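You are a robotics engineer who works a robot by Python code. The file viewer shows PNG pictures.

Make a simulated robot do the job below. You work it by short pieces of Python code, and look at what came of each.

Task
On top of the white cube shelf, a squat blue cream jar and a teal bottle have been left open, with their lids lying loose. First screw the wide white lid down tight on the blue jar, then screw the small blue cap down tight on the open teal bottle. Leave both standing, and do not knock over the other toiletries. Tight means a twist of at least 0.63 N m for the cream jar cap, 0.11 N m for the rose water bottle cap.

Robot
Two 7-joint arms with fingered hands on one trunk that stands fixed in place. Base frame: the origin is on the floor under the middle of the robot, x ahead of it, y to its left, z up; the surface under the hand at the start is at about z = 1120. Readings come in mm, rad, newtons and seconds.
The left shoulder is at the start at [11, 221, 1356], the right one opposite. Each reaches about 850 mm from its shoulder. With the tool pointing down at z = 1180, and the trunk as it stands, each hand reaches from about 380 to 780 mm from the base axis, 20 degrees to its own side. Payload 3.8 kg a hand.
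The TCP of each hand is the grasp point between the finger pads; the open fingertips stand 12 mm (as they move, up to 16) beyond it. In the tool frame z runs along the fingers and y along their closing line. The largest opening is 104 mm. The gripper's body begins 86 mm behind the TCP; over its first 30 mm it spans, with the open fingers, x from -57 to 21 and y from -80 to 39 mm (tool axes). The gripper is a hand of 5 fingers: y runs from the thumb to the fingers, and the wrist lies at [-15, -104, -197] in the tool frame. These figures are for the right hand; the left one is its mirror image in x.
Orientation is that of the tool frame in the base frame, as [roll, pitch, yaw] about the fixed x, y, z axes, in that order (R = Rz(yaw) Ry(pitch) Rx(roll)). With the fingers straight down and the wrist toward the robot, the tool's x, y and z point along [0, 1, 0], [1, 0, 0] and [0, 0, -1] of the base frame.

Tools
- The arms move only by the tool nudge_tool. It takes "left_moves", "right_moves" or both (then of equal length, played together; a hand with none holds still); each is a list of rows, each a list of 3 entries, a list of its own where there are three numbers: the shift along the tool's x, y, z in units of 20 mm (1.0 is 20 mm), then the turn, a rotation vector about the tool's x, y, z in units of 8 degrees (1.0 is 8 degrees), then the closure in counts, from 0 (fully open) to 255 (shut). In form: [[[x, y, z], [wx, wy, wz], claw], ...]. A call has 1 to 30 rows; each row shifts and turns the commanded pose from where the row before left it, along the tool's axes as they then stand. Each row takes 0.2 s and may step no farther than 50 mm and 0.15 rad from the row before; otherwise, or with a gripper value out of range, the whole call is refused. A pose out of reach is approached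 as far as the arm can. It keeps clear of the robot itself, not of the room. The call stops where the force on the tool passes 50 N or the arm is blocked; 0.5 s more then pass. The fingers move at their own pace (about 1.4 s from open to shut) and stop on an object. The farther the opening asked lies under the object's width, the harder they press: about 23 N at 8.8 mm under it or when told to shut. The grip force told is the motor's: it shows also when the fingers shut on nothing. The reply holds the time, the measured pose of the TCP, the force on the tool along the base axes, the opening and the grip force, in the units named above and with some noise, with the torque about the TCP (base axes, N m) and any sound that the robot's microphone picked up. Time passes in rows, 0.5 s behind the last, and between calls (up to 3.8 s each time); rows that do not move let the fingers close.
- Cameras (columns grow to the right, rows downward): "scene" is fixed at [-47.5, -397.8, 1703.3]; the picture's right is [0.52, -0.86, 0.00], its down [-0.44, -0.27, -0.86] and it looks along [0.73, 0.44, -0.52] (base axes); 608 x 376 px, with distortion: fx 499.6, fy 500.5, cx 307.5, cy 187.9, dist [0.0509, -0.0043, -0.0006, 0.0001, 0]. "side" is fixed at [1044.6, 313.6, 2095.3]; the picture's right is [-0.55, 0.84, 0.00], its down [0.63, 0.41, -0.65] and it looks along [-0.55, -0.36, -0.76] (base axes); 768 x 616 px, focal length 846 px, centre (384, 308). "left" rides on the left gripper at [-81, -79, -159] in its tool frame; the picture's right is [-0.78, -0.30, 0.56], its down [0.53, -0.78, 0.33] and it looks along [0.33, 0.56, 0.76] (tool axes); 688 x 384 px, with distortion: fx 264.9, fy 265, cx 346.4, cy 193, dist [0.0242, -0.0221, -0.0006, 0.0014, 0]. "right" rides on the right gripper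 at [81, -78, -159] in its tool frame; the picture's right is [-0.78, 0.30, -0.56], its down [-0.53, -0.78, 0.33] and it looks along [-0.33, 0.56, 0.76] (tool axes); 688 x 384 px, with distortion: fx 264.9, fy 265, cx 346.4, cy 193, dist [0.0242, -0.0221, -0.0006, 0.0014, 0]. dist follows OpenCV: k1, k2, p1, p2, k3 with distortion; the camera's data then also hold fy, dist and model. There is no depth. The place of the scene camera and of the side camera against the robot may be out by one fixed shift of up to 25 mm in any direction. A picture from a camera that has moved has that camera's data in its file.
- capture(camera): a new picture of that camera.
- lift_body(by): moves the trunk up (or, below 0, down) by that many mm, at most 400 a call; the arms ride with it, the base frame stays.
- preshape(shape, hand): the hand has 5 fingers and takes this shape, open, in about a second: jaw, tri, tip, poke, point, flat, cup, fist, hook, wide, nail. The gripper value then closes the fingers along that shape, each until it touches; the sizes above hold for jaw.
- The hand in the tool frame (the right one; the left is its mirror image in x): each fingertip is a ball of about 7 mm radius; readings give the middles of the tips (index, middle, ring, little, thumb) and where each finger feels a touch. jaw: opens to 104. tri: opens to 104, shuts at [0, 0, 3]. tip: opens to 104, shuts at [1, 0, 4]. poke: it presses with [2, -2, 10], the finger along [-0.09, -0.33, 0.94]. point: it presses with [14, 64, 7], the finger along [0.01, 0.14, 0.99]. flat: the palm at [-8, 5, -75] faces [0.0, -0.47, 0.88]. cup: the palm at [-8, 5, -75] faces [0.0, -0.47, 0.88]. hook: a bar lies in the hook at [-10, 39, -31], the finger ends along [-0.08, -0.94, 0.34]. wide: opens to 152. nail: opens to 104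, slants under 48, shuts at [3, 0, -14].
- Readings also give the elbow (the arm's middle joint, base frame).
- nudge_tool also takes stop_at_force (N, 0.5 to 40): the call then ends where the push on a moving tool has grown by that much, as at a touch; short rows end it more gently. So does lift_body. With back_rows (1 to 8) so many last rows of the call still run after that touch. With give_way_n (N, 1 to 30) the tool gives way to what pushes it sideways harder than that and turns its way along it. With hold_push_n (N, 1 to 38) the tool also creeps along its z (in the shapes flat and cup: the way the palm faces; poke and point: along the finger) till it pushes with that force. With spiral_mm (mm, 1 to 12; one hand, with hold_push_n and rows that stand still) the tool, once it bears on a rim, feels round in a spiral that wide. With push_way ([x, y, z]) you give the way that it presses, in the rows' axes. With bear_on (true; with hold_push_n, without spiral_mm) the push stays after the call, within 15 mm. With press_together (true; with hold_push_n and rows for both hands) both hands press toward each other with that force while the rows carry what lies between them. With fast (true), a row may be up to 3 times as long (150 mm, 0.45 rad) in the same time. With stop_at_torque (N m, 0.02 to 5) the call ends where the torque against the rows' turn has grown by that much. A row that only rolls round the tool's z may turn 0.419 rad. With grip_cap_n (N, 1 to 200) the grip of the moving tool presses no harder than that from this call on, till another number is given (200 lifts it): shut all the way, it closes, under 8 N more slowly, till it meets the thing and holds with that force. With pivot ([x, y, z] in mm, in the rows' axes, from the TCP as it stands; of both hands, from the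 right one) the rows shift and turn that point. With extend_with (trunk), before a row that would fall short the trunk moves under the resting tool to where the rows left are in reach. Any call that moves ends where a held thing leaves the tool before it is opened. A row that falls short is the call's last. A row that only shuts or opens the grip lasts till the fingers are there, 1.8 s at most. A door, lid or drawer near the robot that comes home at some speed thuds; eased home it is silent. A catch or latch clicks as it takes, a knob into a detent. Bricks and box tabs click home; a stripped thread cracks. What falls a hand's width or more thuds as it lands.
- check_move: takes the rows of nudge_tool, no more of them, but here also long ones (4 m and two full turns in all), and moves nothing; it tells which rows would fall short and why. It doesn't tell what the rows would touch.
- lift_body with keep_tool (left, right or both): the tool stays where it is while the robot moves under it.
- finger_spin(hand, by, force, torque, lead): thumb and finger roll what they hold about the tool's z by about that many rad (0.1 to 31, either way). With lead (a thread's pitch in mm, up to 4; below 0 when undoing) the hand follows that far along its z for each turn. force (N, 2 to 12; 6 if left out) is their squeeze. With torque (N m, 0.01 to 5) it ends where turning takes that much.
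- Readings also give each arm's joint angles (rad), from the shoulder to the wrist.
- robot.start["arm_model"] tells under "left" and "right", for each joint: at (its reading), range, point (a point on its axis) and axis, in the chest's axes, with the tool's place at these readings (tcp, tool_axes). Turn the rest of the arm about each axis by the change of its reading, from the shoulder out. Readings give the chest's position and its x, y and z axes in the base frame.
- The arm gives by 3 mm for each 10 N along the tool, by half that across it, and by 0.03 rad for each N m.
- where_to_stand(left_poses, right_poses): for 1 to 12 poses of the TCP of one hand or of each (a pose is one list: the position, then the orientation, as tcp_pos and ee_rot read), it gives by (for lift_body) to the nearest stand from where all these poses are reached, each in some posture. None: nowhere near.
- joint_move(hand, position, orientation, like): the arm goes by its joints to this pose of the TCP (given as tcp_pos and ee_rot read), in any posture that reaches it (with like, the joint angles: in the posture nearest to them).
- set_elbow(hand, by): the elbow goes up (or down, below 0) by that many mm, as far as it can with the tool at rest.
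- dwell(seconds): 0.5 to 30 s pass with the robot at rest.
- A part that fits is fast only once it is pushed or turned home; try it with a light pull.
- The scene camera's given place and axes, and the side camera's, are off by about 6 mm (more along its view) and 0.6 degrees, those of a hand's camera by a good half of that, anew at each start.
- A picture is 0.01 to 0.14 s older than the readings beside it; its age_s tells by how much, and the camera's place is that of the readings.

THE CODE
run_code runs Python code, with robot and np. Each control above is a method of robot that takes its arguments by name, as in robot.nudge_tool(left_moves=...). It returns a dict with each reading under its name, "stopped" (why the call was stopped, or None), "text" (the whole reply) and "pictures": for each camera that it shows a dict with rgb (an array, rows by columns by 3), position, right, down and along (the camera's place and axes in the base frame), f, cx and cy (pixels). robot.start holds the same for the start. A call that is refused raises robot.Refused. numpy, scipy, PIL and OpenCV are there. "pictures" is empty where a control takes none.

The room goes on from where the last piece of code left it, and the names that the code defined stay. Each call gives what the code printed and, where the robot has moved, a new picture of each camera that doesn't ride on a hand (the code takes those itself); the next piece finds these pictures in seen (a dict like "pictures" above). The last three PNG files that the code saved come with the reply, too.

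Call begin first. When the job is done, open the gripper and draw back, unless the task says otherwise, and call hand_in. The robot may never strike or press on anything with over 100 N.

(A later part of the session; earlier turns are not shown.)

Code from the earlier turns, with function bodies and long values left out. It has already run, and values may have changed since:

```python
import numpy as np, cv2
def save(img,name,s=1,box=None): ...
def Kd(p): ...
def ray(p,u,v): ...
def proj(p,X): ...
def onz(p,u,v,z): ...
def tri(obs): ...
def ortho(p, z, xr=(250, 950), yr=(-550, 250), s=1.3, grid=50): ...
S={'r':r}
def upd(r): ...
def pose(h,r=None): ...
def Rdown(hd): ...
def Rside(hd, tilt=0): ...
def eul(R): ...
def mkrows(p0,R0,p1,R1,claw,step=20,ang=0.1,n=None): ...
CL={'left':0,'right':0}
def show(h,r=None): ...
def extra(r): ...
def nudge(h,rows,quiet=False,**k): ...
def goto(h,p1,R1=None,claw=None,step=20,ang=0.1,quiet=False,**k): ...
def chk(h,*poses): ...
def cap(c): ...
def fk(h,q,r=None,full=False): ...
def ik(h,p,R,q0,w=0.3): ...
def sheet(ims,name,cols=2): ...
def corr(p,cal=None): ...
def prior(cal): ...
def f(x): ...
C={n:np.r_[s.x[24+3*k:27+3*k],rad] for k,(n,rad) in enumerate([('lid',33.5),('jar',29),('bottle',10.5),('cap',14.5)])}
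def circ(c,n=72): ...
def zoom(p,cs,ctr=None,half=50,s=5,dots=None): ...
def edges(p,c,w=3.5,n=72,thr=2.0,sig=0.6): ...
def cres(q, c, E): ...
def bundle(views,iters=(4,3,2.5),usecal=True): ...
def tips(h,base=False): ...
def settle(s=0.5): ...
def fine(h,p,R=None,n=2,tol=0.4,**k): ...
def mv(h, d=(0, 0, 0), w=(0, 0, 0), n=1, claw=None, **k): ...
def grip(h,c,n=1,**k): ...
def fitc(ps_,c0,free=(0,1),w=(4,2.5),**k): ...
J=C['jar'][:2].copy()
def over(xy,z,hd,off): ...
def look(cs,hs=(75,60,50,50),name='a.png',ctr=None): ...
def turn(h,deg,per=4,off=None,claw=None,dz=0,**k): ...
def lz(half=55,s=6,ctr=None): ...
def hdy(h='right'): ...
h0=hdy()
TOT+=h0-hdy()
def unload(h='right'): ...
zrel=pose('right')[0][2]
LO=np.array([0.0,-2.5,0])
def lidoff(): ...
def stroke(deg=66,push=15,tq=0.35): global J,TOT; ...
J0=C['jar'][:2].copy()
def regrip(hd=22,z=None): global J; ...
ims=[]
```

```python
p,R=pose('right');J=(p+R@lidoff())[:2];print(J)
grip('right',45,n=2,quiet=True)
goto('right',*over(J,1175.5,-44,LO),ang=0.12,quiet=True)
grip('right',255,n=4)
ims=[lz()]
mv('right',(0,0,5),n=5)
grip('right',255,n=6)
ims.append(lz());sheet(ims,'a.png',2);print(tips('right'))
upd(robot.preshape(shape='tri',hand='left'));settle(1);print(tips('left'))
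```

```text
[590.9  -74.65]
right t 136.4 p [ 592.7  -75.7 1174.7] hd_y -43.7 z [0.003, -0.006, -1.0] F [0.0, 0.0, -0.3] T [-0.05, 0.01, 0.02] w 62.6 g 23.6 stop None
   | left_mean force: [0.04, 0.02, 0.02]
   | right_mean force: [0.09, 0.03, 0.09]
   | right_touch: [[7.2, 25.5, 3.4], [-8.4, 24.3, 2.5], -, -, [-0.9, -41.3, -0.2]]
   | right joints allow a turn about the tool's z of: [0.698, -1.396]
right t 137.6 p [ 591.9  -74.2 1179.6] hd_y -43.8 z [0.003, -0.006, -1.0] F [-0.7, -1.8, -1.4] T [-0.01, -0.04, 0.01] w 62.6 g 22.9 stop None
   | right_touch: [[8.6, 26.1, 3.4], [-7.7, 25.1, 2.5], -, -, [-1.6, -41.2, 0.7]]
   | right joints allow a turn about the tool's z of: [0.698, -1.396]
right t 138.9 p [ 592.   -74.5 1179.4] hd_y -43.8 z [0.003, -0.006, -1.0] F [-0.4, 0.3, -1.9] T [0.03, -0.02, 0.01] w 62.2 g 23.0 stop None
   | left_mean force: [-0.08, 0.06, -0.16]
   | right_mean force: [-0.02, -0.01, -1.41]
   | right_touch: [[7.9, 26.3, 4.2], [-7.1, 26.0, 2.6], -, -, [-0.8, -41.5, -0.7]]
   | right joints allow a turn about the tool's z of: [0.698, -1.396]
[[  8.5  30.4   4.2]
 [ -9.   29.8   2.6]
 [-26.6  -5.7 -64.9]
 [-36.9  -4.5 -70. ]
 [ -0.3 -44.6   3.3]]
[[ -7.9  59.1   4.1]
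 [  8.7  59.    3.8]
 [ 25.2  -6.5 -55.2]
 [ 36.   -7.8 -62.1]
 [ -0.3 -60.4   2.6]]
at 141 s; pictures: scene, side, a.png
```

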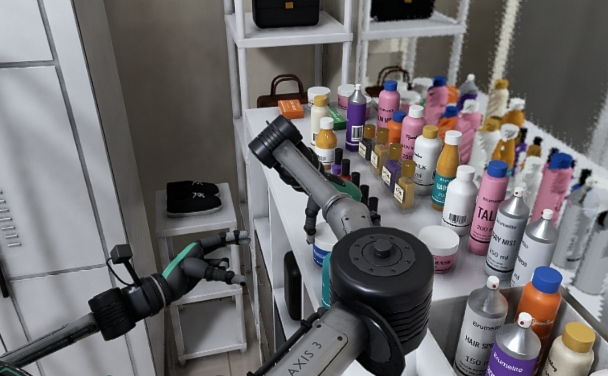

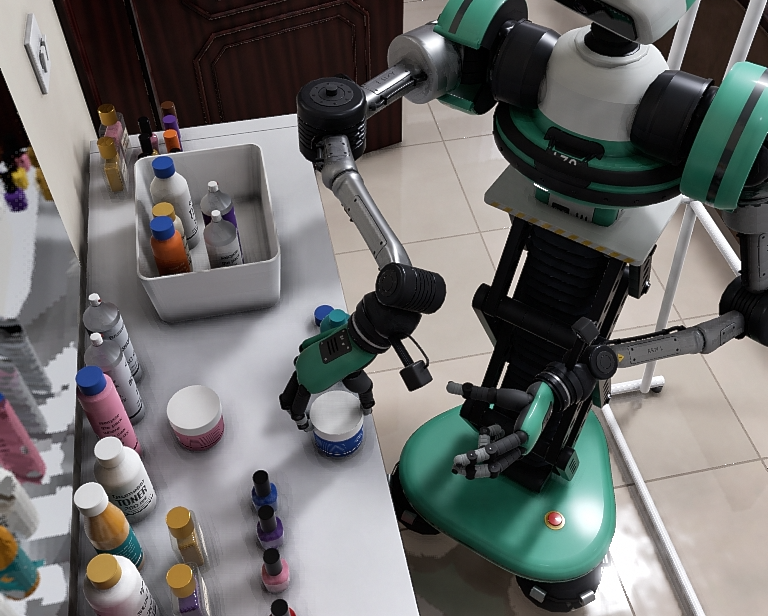

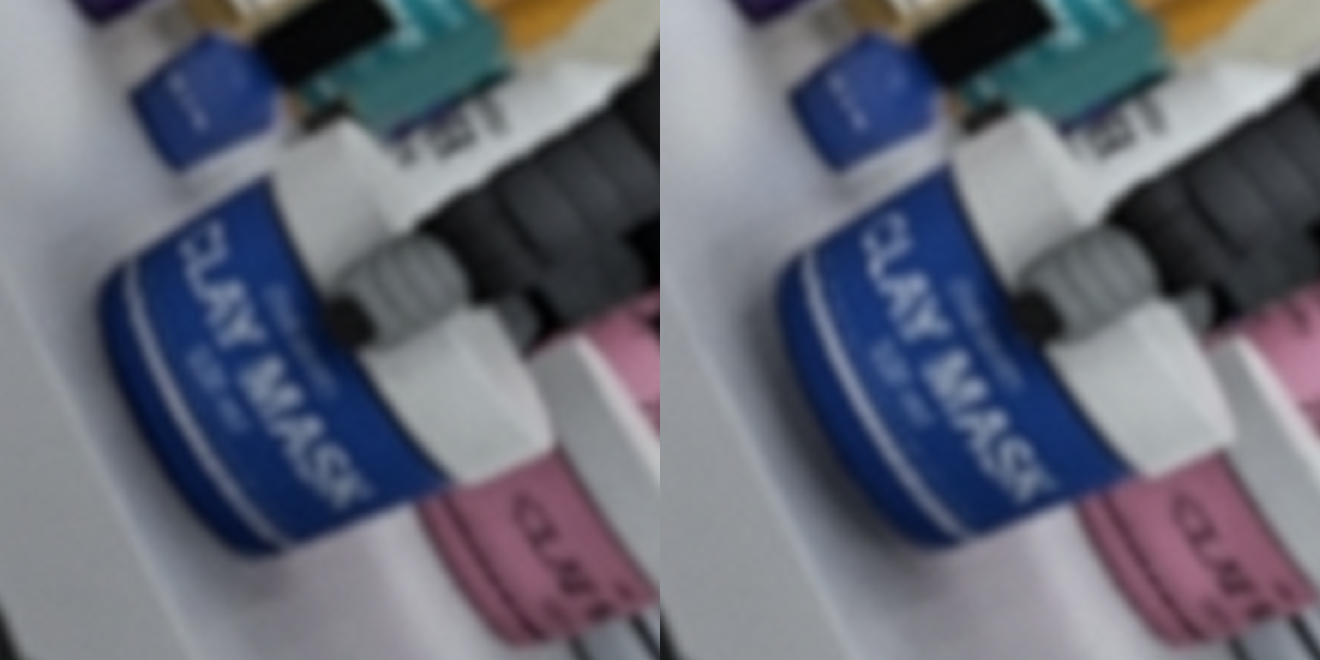

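```python
off=np.array([-0.5,-7.0,0]);JA=np.array([590.,-74.])
goto('right',*over(JA,1230,-44,off),step=6)
goto('right',*over(JA,1230,22,off),ang=0.07)
fine('right',*over(JA,1230,22,off),n=1,tol=1.0)
print(tips('right'))
p,R=pose('right');lc=p+R@off;zb=p[2]-(1174.7-1121.0);print(lc,zb)
RL=Rside(-57)
goto('left',np.r_[lc[:2],zb+19.5]-RL[:,2]*90,RL,step=10)
settle();print(tips('left'))
W=look([np.r_[lc[:2],zb,31],np.r_[lc[:2],zb+41,33],np.r_[lc[:2],zb+56.5,34]],hs=(75,80,70,70),ctr=np.r_[lc[:2],zb+35])
```

```text
right t 143.1 p [ 595.7  -80.4 1230.4] hd_y -44.1 z [-0.002, 0.003, -1.0] F [-0.3, -0.6, -1.9] T [-0.06, 0.01, -0.02] w 60.5 g 23.5 stop None
   | right_touch: [[7.7, 24.8, 3.8], [-7.3, 23.6, 3.4], -, -, [-0.5, -40.7, 0.6]]
   | right joints allow a turn about the tool's z of: [0.698, -1.396]
right t 146.8 p [ 597.   -71.2 1231.3] hd_y 22.2 z [0.001, -0.003, -1.0] F [-0.4, 0.7, -2.1] T [0.01, -0.02, -0.02] w 60.5 g 22.8 stop None
   | right_touch: [[7.6, 25.1, 3.5], [-8.0, 25.0, 4.2], -, -, [0.3, -41.1, 0.8]]
   | right joints allow a turn about the tool's z of: [1.745, -0.175]
right t 147.3 p [ 596.7  -69.7 1230.5] hd_y 22.1 z [0.0, -0.002, -1.0] F [0.3, 0.0, -1.7] T [-0.01, -0.02, -0.01] w 60.5 g 22.8 stop None
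[[  8.9  28.4   3.9]
 [ -9.5  27.1   4.1]
 [-26.6  -5.7 -64.9]
 [-36.9  -4.5 -70. ]
 [ -0.5 -45.3   2.8]]
[ 590.4   -72.8  1230.51] 1176.8
left t 149.8 p [ 542.2    2.6 1196.8] hd_y 33.0 z [0.544, -0.839, -0.001] F [0.0, -0.9, -0.8] T [0.0, 0.01, 0.0] w 101.1 g 0.1 stop None
   | right_touch: [[8.0, 24.8, 3.9], [-7.7, 24.0, 4.1], -, -, [-0.3, -40.7, 1.3]]
   | left joints allow a turn about the tool's z of: [0.698, -2.443]
[[ -7.9  59.1   4.1]
 [  8.7  59.    3.8]
 [ 25.2  -6.5 -55.2]
 [ 36.   -7.8 -62.1]
 [ -0.3 -60.4   2.6]]
at 150 s; pictures: scene, side, a.png
```

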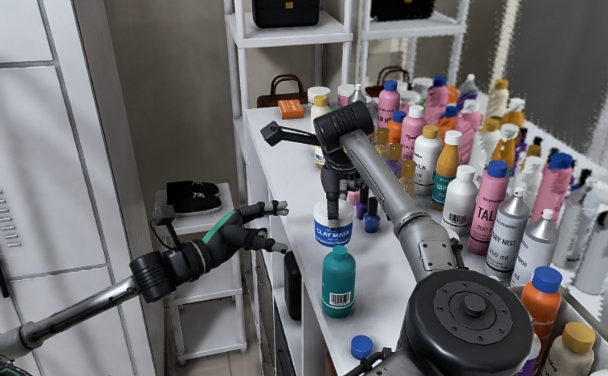

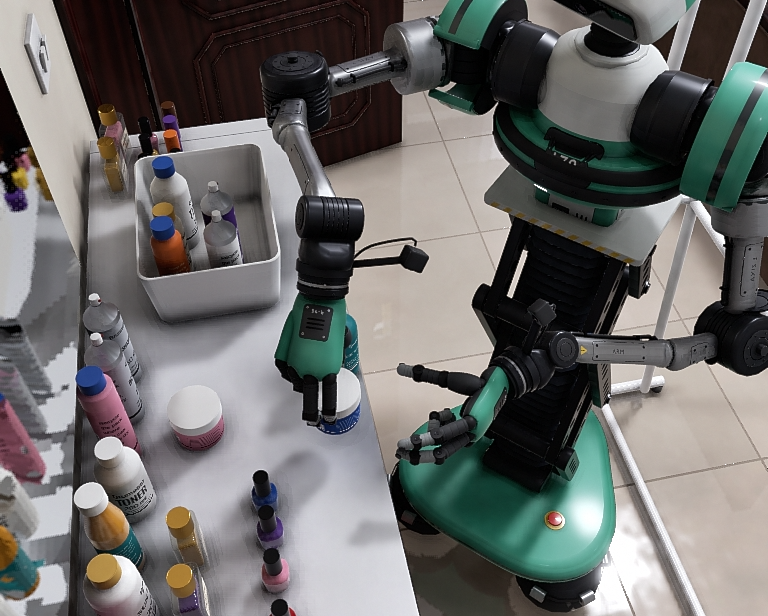

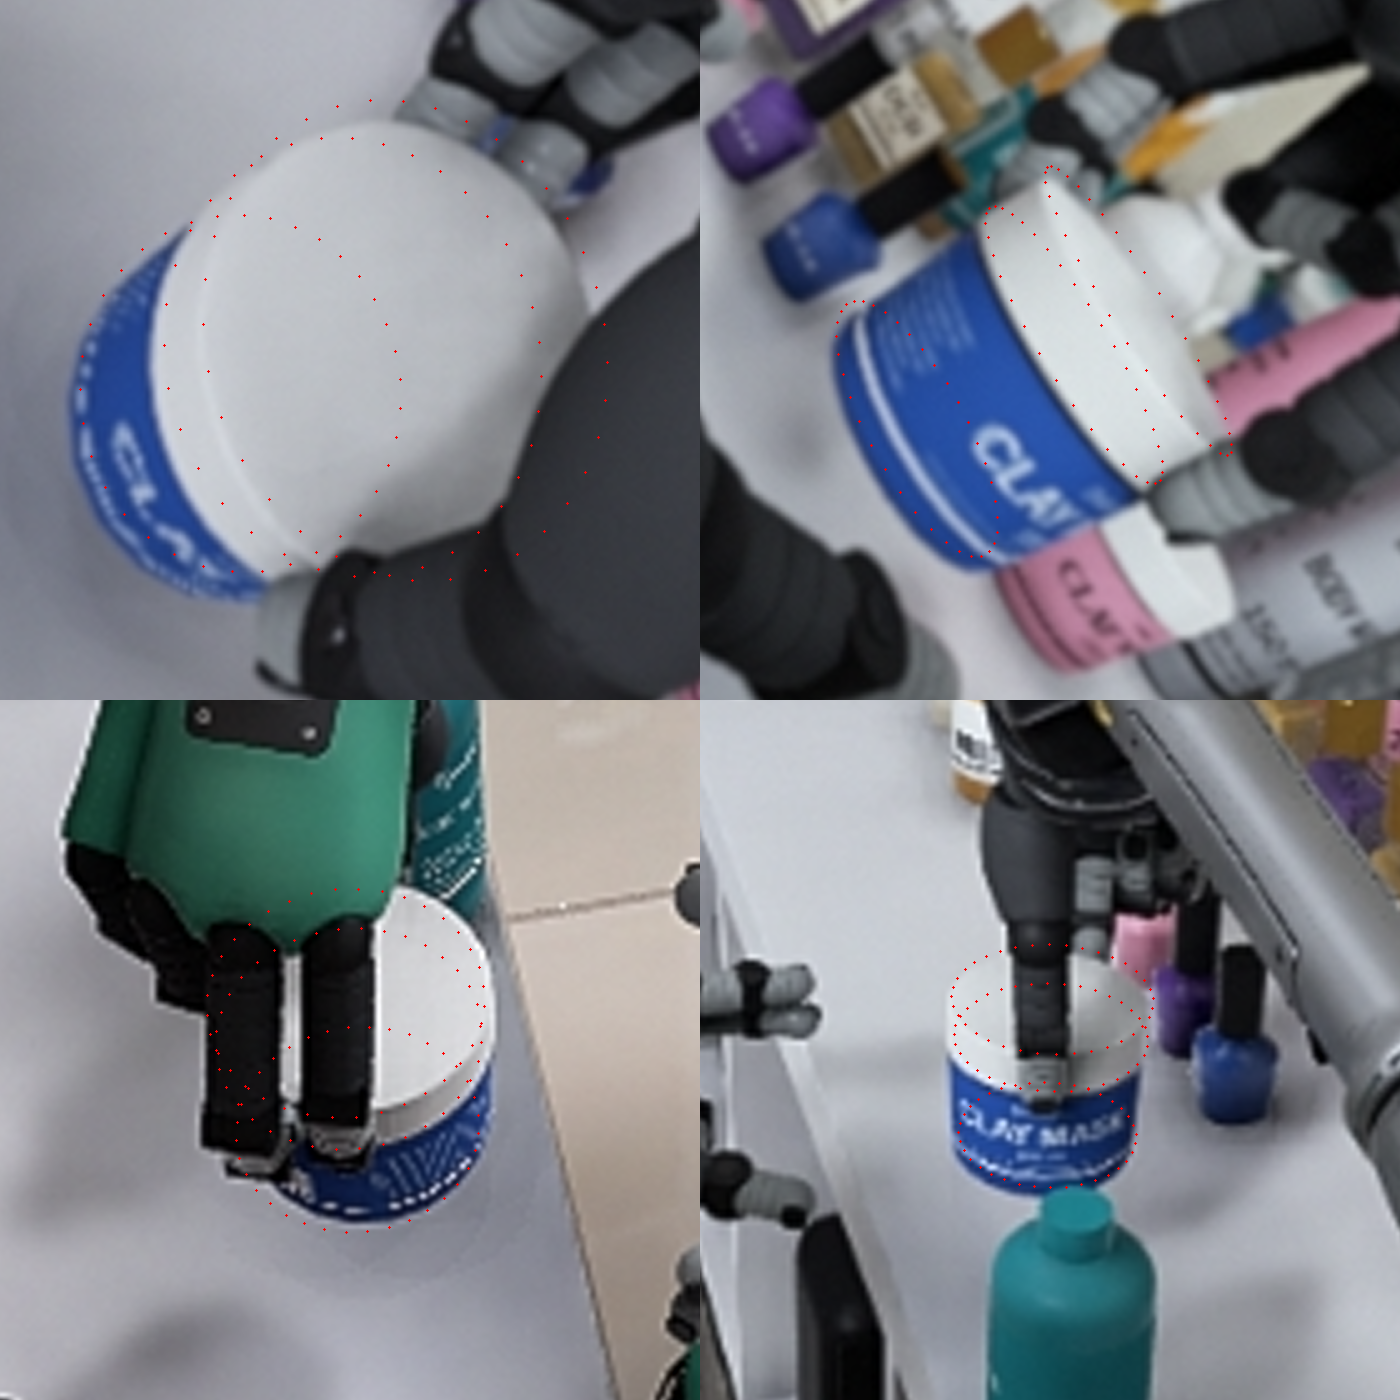

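```python
JC=np.array([588.7,-72.3,zb+19.5])
tgt=JC-RL@np.array([0,-1.5,2.5])
r=goto('left',tgt-RL[:,2]*25,RL,step=6,stop_at_force=3)
if not r['stopped']: r=goto('left',tgt,RL,step=3,stop_at_force=2.5)
settle();show('left');show('right');print(tgt,tips('left',True))
W=look([np.r_[JC[:2],zb,31],np.r_[JC[:2],zb+41,33]],hs=(110,110,70,60),ctr=JC)
```

```text
left t 153.2 p [ 574.4  -48.4 1195.2] hd_y 33.0 z [0.544, -0.839, -0.001] F [0.4, 0.6, -0.6] T [0.01, 0.04, 0.0] w 101.1 g 0.0 stop None
   | right_touch: [[7.5, 24.6, 3.8], [-7.9, 23.3, 3.9], -, -, [0.5, -41.0, 0.1]]
   | left joints allow a turn about the tool's z of: [0.524, -2.618]
left t 155.4 p [ 588.6  -70.  1196.5] hd_y 33.0 z [0.545, -0.839, 0.0] F [-0.2, 1.1, -0.8] T [0.0, -0.02, -0.02] w 101.1 g 0.1 stop None
   | right_touch: [[7.3, 24.8, 4.2], [-8.6, 23.5, 3.5], -, -, [-0.1, -40.7, 0.4]]
   | left joints allow a turn about the tool's z of: [0.349, -2.618]
left t 155.9 p [ 588.5  -69.9 1196.4] hd_y 33.0 z [0.544, -0.839, -0.001] F [1.1, -0.5, 0.1] T [-0.01, 0.0, 0.01] w 101.1 g 0.1 stop None
right t 155.9 p [ 595.2  -71.7 1229.4] hd_y 22.1 z [0.0, -0.002, -1.0] F [0.1, 0.8, -1.6] T [-0.03, -0.05, 0.0] w 60.5 g 23.4 stop None
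[ 588.6   -69.39 1196.3 ] [[ 640.32  -41.17 1204.23]
 [ 640.05  -40.97 1187.63]
 [ 552.96  -27.12 1171.29]
 [ 548.09  -22.03 1160.5 ]
 [ 539.25 -104.96 1196.76]]
at 156 s; pictures: scene, side, a.png
```

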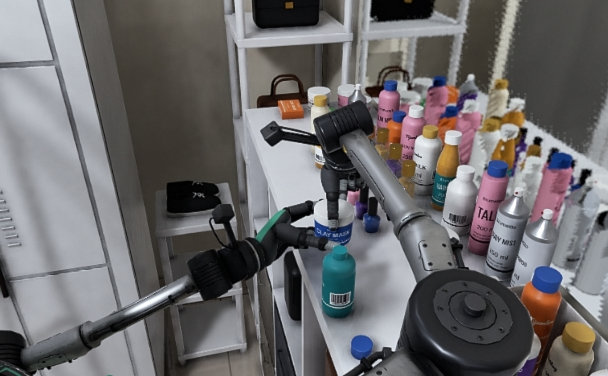

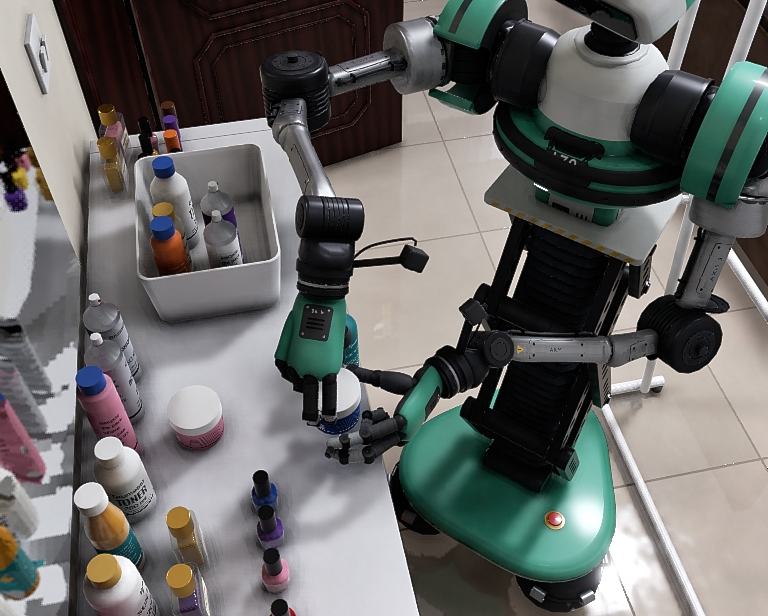

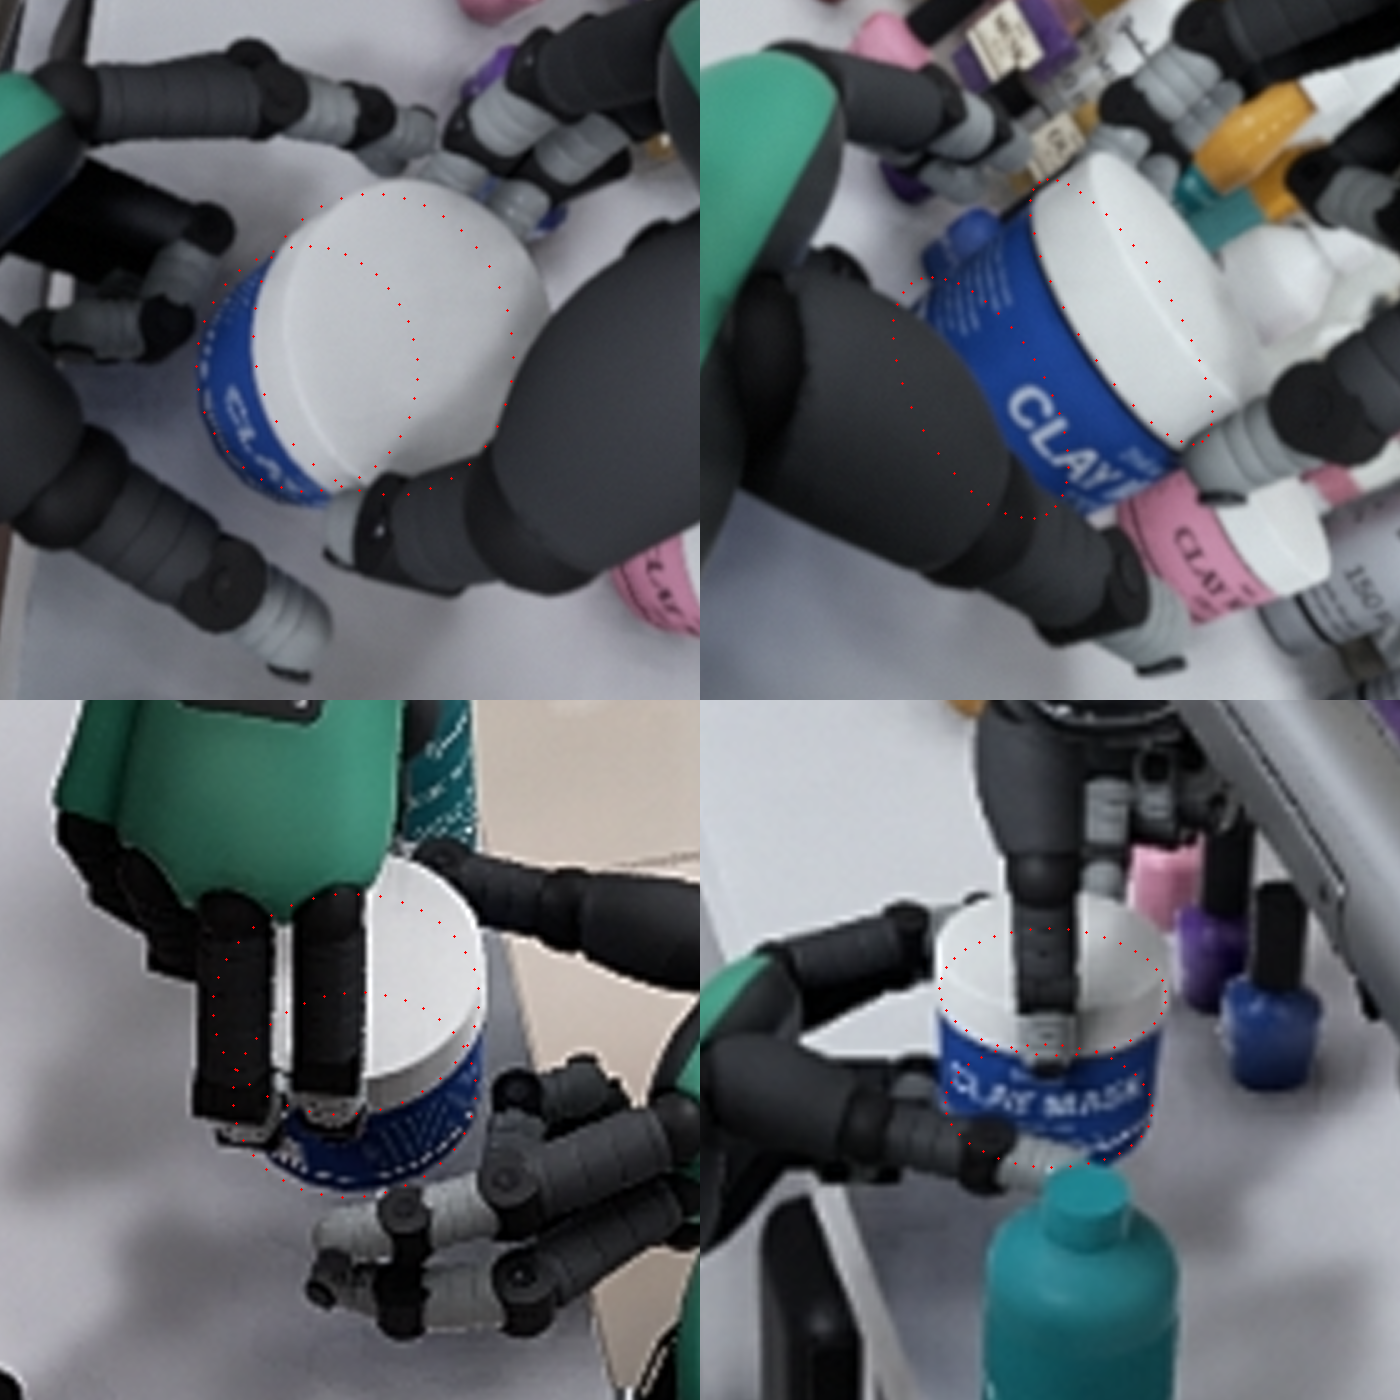

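```python
grip('left',255,n=3,grip_cap_n=8);show('right')
grip('left',255,n=5,grip_cap_n=200);show('right');print(tips('left'),tips('right'))
W=look([],hs=(110,110,70,60),ctr=JC)
```

```text
left t 158.3 p [ 588.5  -69.9 1196.4] hd_y 33.0 z [0.544, -0.839, -0.001] F [0.3, -0.2, 0.3] T [0.03, -0.01, 0.04] w 58.5 g 7.7 stop None
   | left_mean force: [0.2, -0.05, 0.02]
   | left_touch: [[-9.4, 29.2, 3.7], [9.1, 28.1, 3.7], -, -, [-0.5, -35.1, 3.3]]
   | right_mean force: [0.04, -0.06, -1.37]
   | right_touch: [[8.1, 24.6, 3.9], [-6.6, 24.6, 3.9], -, -, [0.8, -40.2, 1.6]]
   | left joints allow a turn about the tool's z of: [0.349, -2.618]
right t 158.3 p [ 595.3  -71.8 1229.4] hd_y 22.1 z [0.0, -0.002, -1.0] F [0.9, 0.2, -1.1] T [-0.03, 0.0, 0.02] w 60.5 g 22.9 stop None
left t 159.7 p [ 588.5  -70.  1196.3] hd_y 33.2 z [0.547, -0.837, -0.003] F [0.0, -0.8, 0.4] T [-0.04, 0.04, 0.04] w 52.5 g 22.8 stop None
   | left_mean force: [0.12, -0.28, -0.11]
   | left_touch: [[-9.7, 28.7, 4.8], [8.1, 28.2, 3.7], -, -, [0.5, -35.1, 3.5]]
   | right_mean force: [0.14, 0.26, -1.3]
   | right_touch: [[6.4, 25.7, 3.9], [-7.0, 24.3, 2.8], -, -, [0.3, -40.3, 1.3]]
   | left joints allow a turn about the tool's z of: [0.349, -2.618]
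right t 159.7 p [ 595.3  -71.6 1229.5] hd_y 22.0 z [0.001, -0.003, -1.0] F [0.2, 0.4, -1.4] T [-0.02, -0.04, -0.02] w 60.8 g 22.6 stop None
[[ -7.9  33.2   4.1]
 [  8.8  32.3   4.8]
 [ 24.4  -4.4 -65.2]
 [ 36.2  -5.5 -70.4]
 [ -0.2 -39.7   3.4]] [[  8.2  29.    3.6]
 [ -7.9  28.    3. ]
 [-26.6  -5.7 -64.9]
 [-36.9  -4.5 -70. ]
 [ -1.1 -44.5   2.9]]
at 160 s; pictures: scene, side, a.png
```

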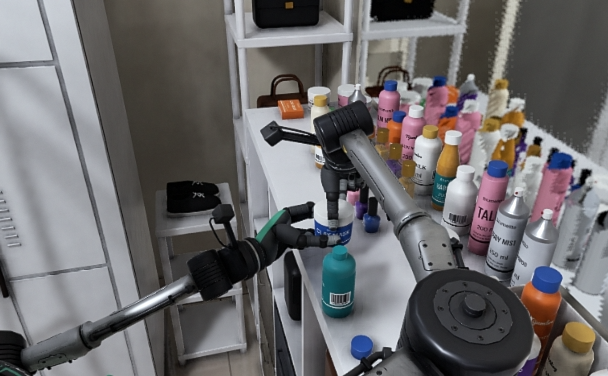

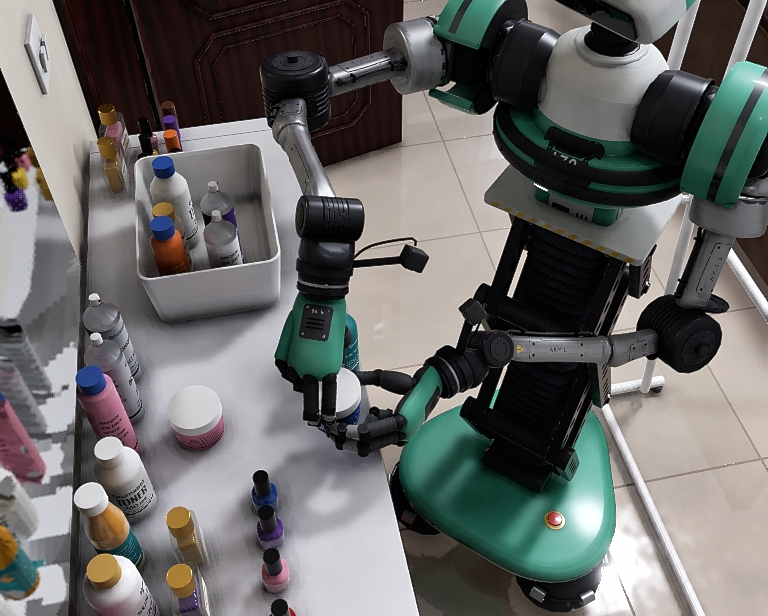

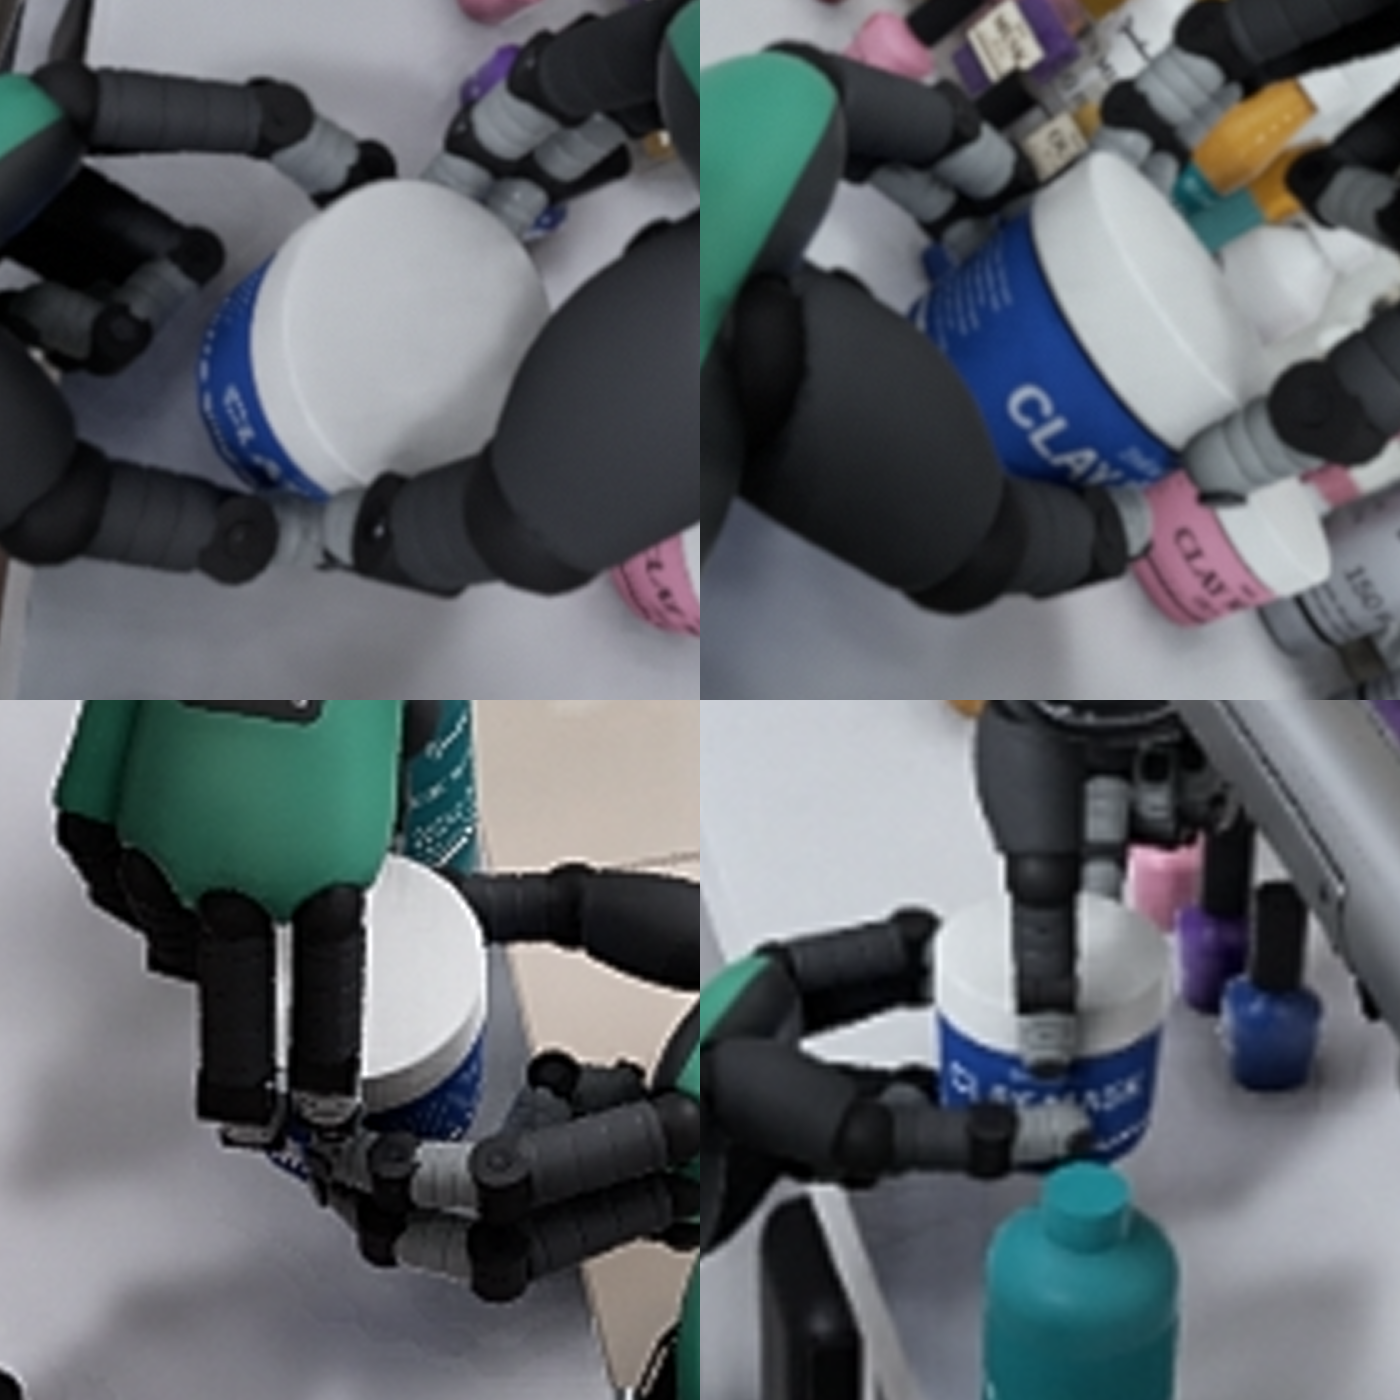

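```python
off=np.array([-0.3,-7.5,0]);loff=np.array([0,-3.2,3.5])
def axis_tq(h,o,r=None):
    r=r or S['r'];p,R=pose(h,r);F=np.array(r[h+'_ft_force']);T=np.array(r[h+'_ft_torque'])
    return (T-np.cross(R@o/1000,F))[2]
def lz2(): 
    v=cap('left'); return zoom(v,[],ctr=proj(corr(v),JC+[0,0,12])[0],half=70,s=4)
ims=[lz2()]
for i in range(8):
    r=turn('right',3,per=1.5,off=off,quiet=True,stop_at_torque=0.5)
    tr,tl=axis_tq('right',off),axis_tq('left',loff)
    print('hd %.1f  Tr %.2f Tl %.2f'%(hdy(),tr,tl),r['right_ft_force'],r['right_ft_torque'],r['stopped'],[l for l in r['text'].splitlines() if 'sound' in l or 'heard' in l])
    if i%2==1: ims.append(lz2())
    if tr>0.55 or r['stopped']: break
ims.append(lz2());sheet(ims,'a.png',3);extra(S['r']);print(tips('left'),tips('right'))
```

```text
hd 19.0  Tr 0.09 Tl -0.12 [0.3, 1.0, -0.9] [0.01, 0.01, 0.08] None []
hd 16.2  Tr 0.22 Tl -0.19 [-1.6, 0.6, -1.0] [0.04, 0.02, 0.21] None []
hd 13.1  Tr 0.32 Tl -0.31 [-1.4, 0.8, -1.4] [0.0, 0.0, 0.31] None []
hd 10.1  Tr 0.42 Tl -0.42 [-0.8, -0.2, -2.2] [0.02, -0.02, 0.42] None []
hd 7.2  Tr 0.58 Tl -0.54 [-2.3, -0.3, -1.5] [0.01, -0.01, 0.58] None []
   | left_touch: [[-9.6, 30.5, 3.7], [7.9, 27.7, 3.6], -, -, [-0.8, -34.0, 3.0]]
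   | right_touch: [[7.3, 24.0, 4.2], [-6.6, 24.3, 4.6], -, -, [-1.1, -40.7, 1.5]]
   | right joints allow a turn about the tool's z of: [1.571, -0.524]
[[-10.1  33.9   4.3]
 [  8.8  32.3   4.8]
 [ 25.3  -4.1 -65.4]
 [ 36.2  -5.5 -70.4]
 [ -0.9 -39.3   3.6]] [[  8.2  29.    3.6]
 [ -8.   28.3   4.2]
 [-26.6  -5.7 -64.9]
 [-36.9  -4.5 -70. ]
 [ -1.7 -46.9   2.7]]
at 164 s; pictures: scene, side, a.png
```

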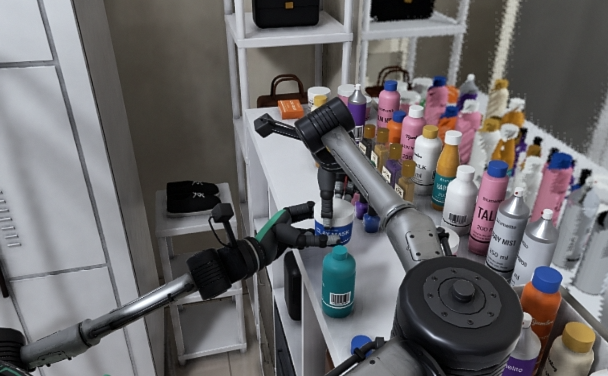

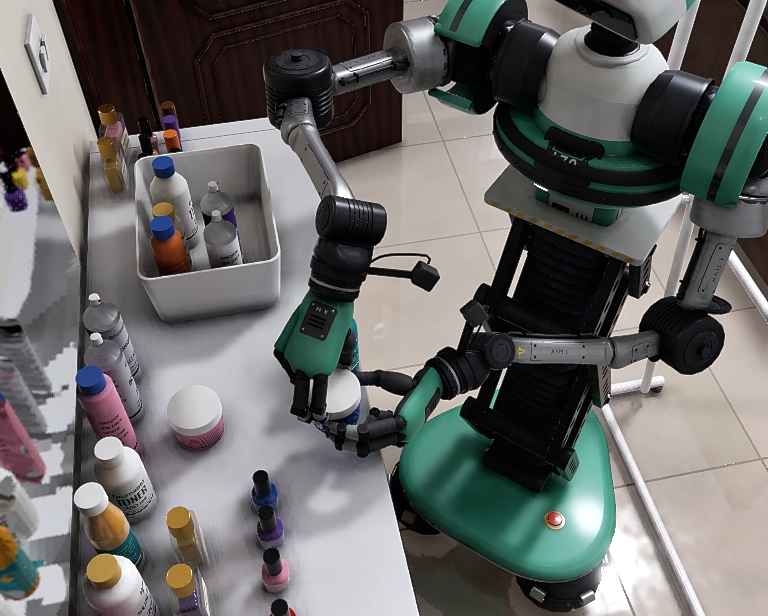

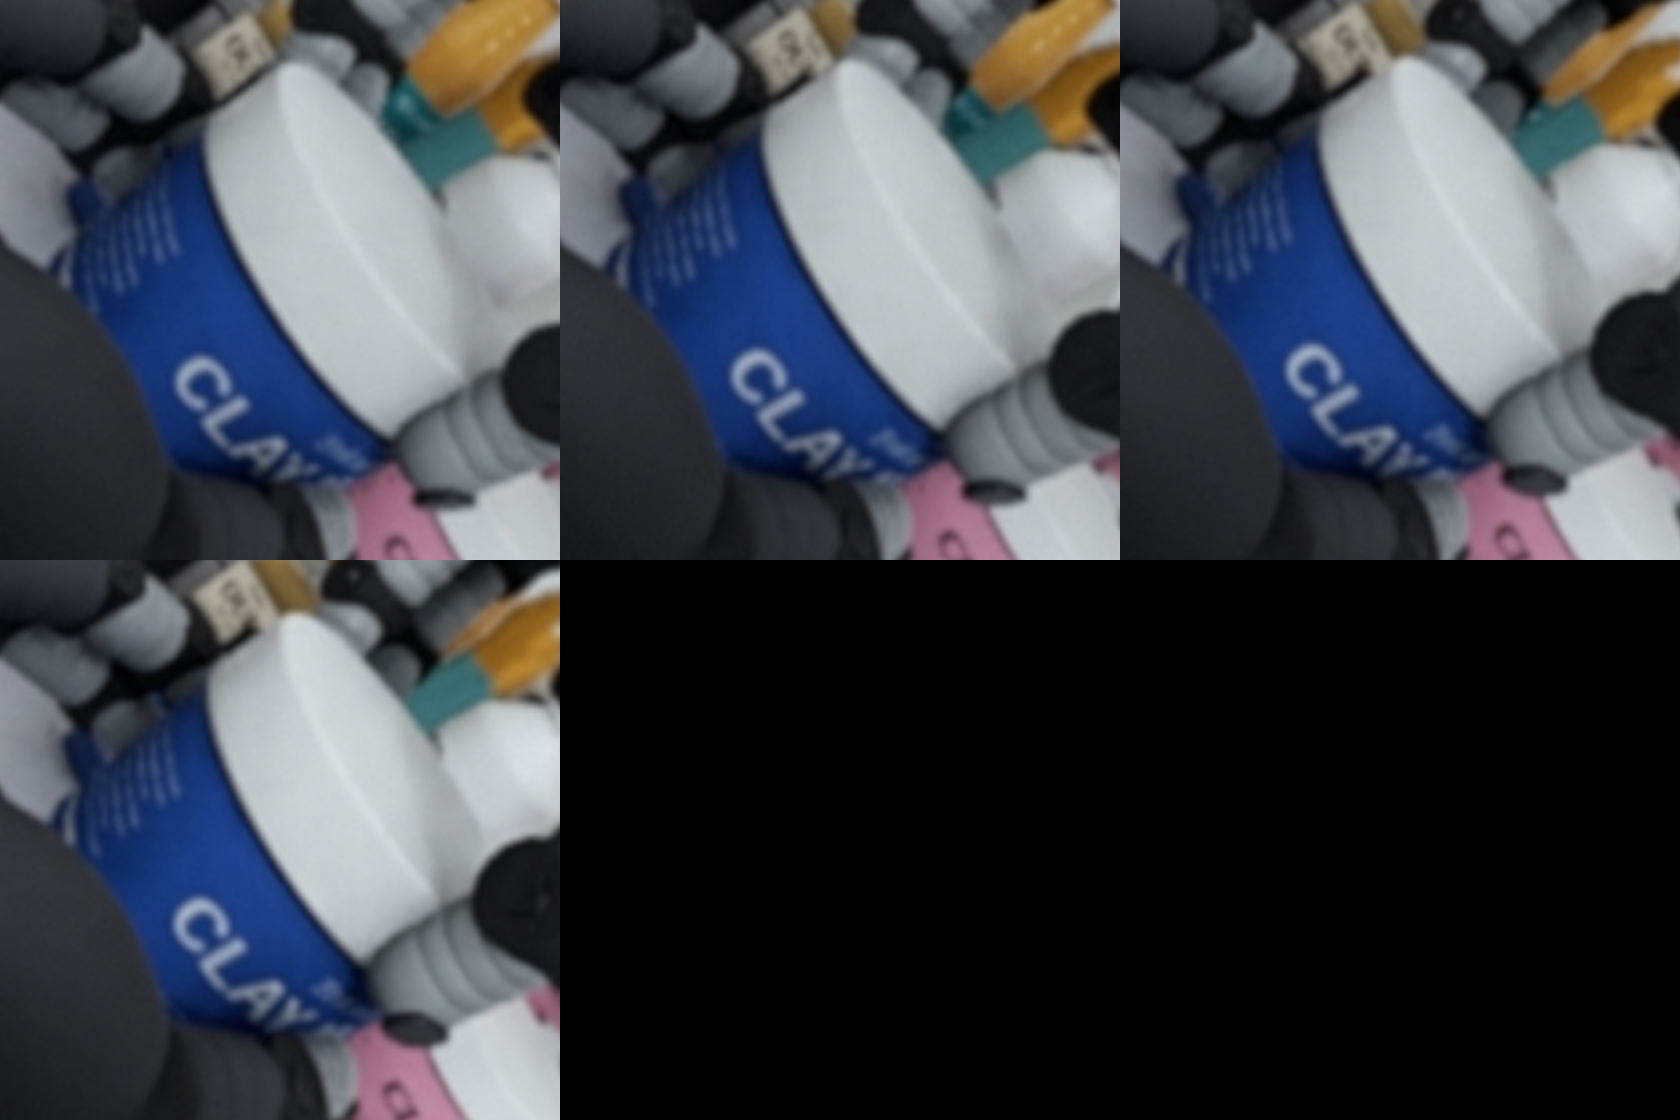

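```python
for i in range(7):
    r=turn('right',2,per=1,off=off,quiet=True,stop_at_torque=0.3)
    tr,tl=axis_tq('right',off),axis_tq('left',loff)
    print('hd %.1f  Tr %.2f Tl %.2f'%(hdy(),tr,tl),r['right_ft_force'],r['right_ft_torque'],r['stopped'])
    if (tr-tl)/2>0.77 or r['stopped']: break
extra(r)
ts=[]
for i in range(4):
    r=settle(0.5);ts.append((axis_tq('right',off),axis_tq('left',loff)))
print(np.array(ts),np.mean(ts,0));extra(r)
sheet([ims[0],lz2()],'a.png',2)
```

```text
hd 5.5  Tr 0.56 Tl -0.53 [-1.1, -0.9, -1.5] [-0.02, -0.05, 0.57] None
hd 3.0  Tr 0.65 Tl -0.62 [-1.1, -0.5, -0.5] [-0.03, -0.07, 0.65] None
hd 1.2  Tr 0.61 Tl -0.59 [-1.4, -0.6, -0.2] [0.01, -0.02, 0.61] None
hd -0.4  Tr 0.64 Tl -0.65 [-1.9, -1.5, -1.2] [0.03, -0.02, 0.65] None
hd -2.5  Tr 0.65 Tl -0.65 [-2.7, -0.7, -1.0] [0.03, 0.03, 0.66] None
hd -4.9  Tr 0.72 Tl -0.66 [-2.0, -0.3, -0.7] [0.05, 0.04, 0.72] None
hd -7.0  Tr 0.42 Tl -0.40 [-3.6, 0.6, -1.0] [0.02, 0.08, 0.42] None
   | left_touch: [[-9.9, 30.2, 2.8], [8.7, 27.4, 3.1], -, -, [-1.0, -32.8, 1.7]]
   | right_touch: [[7.0, 24.5, 3.9], [-7.8, 20.9, 2.4], -, -, [3.4, -42.0, 1.5]]
   | right joints allow a turn about the tool's z of: [1.396, -0.698]
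[[ 0.37 -0.36]
 [ 0.23 -0.26]
 [ 0.2  -0.25]
 [ 0.17 -0.11]] [ 0.24 -0.25]
   | left_mean force: [3.45, -2.22, -0.01]
   | left_touch: [[-9.5, 30.1, 2.6], [9.0, 28.1, 2.5], -, -, [-0.8, -33.6, 2.0]]
   | right_mean force: [-3.55, 2.17, -0.78]
   | right_touch: [[8.3, 23.3, 3.8], [-8.4, 21.7, 3.1], -, -, [0.7, -42.0, 0.5]]
at 171 s; pictures: scene, side, a.png
```

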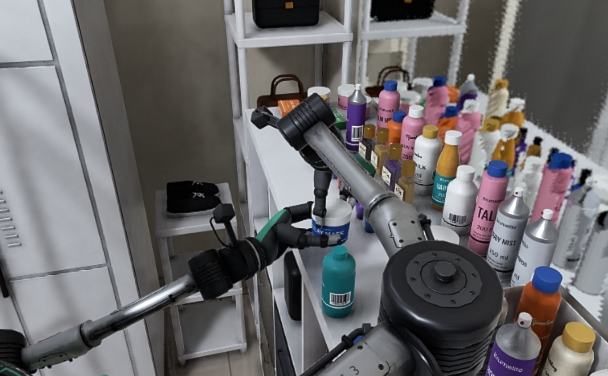

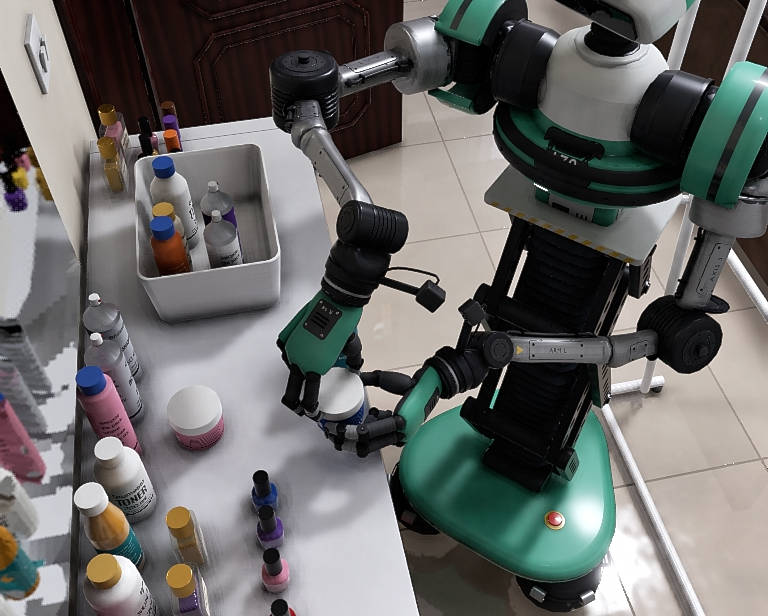

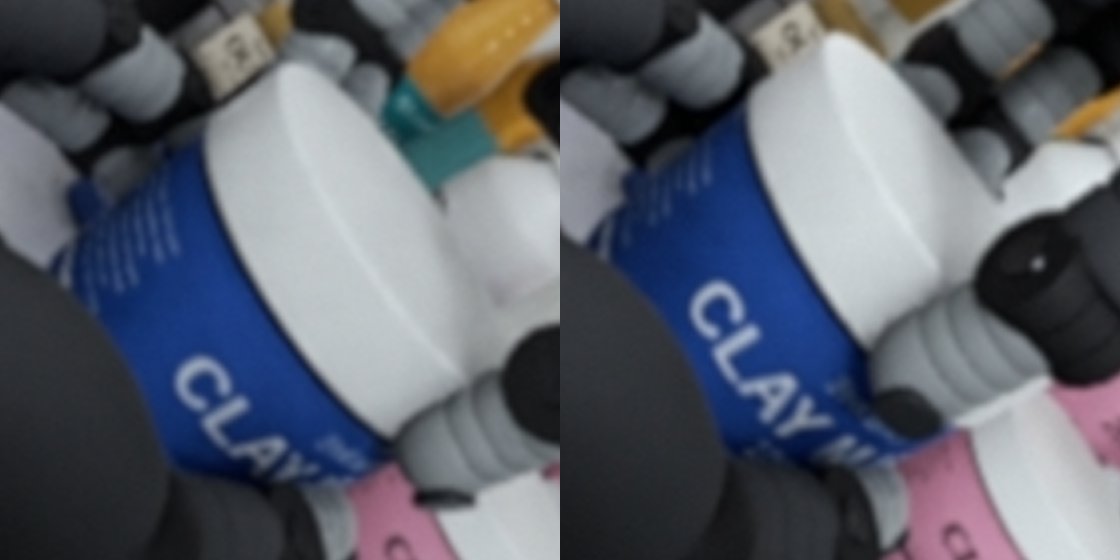

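```python
show('left');show('right')
W=look([np.r_[JC[:2],zb,31],np.r_[JC[:2],zb+56,34]],hs=(110,110,70,60),ctr=JC,name='a.png')
grip('left',0,n=3);show('right');print(tips('right'))
p,R=pose('right');lc=p+R@lidoff();print(lc,lidoff())
W=look([np.r_[lc[:2],zb,31],np.r_[lc[:2],zb+56,34]],hs=(110,110,70,60),ctr=JC,name='b.png')
```

```text
left t 170.9 p [ 590.3  -68.4 1196.9] hd_y 32.9 z [0.543, -0.84, -0.003] F [4.2, -2.2, 0.5] T [0.03, 0.03, -0.09] w 50.9 g 22.6 stop None
right t 170.9 p [ 595.2  -74.4 1228.9] hd_y -7.7 z [-0.001, 0.002, -1.0] F [-3.4, 2.9, -1.0] T [0.03, 0.12, 0.15] w 58.8 g 23.3 stop None
left t 177.3 p [ 590.8  -71.2 1195.8] hd_y 32.5 z [0.538, -0.843, -0.003] F [1.0, -0.8, 0.4] T [-0.01, 0.0, 0.01] w 97.0 g 0.0 stop None
   | left_mean force: [0.27, -0.09, 0.07]
   | right_mean force: [-0.25, 0.14, -1.45]
   | right_touch: [[8.4, 24.7, 3.2], [-6.7, 22.7, 3.3], -, -, [0.5, -41.1, 1.1]]
   | left joints allow a turn about the tool's z of: [0.349, -2.618]
right t 177.3 p [ 596.6  -74.4 1229.3] hd_y -7.4 z [0.002, -0.0, -1.0] F [-0.3, 0.0, -1.6] T [-0.02, 0.0, 0.06] w 58.5 g 23.1 stop None
[[  9.3  28.4   4.3]
 [ -8.8  27.    3.2]
 [-26.6  -5.7 -64.9]
 [-36.9  -4.5 -70. ]
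 [  0.  -46.4   2.5]]
[ 588.24  -73.19 1229.29] [ 0.12 -8.45  0.  ]
at 178 s; pictures: scene, side, a.png, b.png
```

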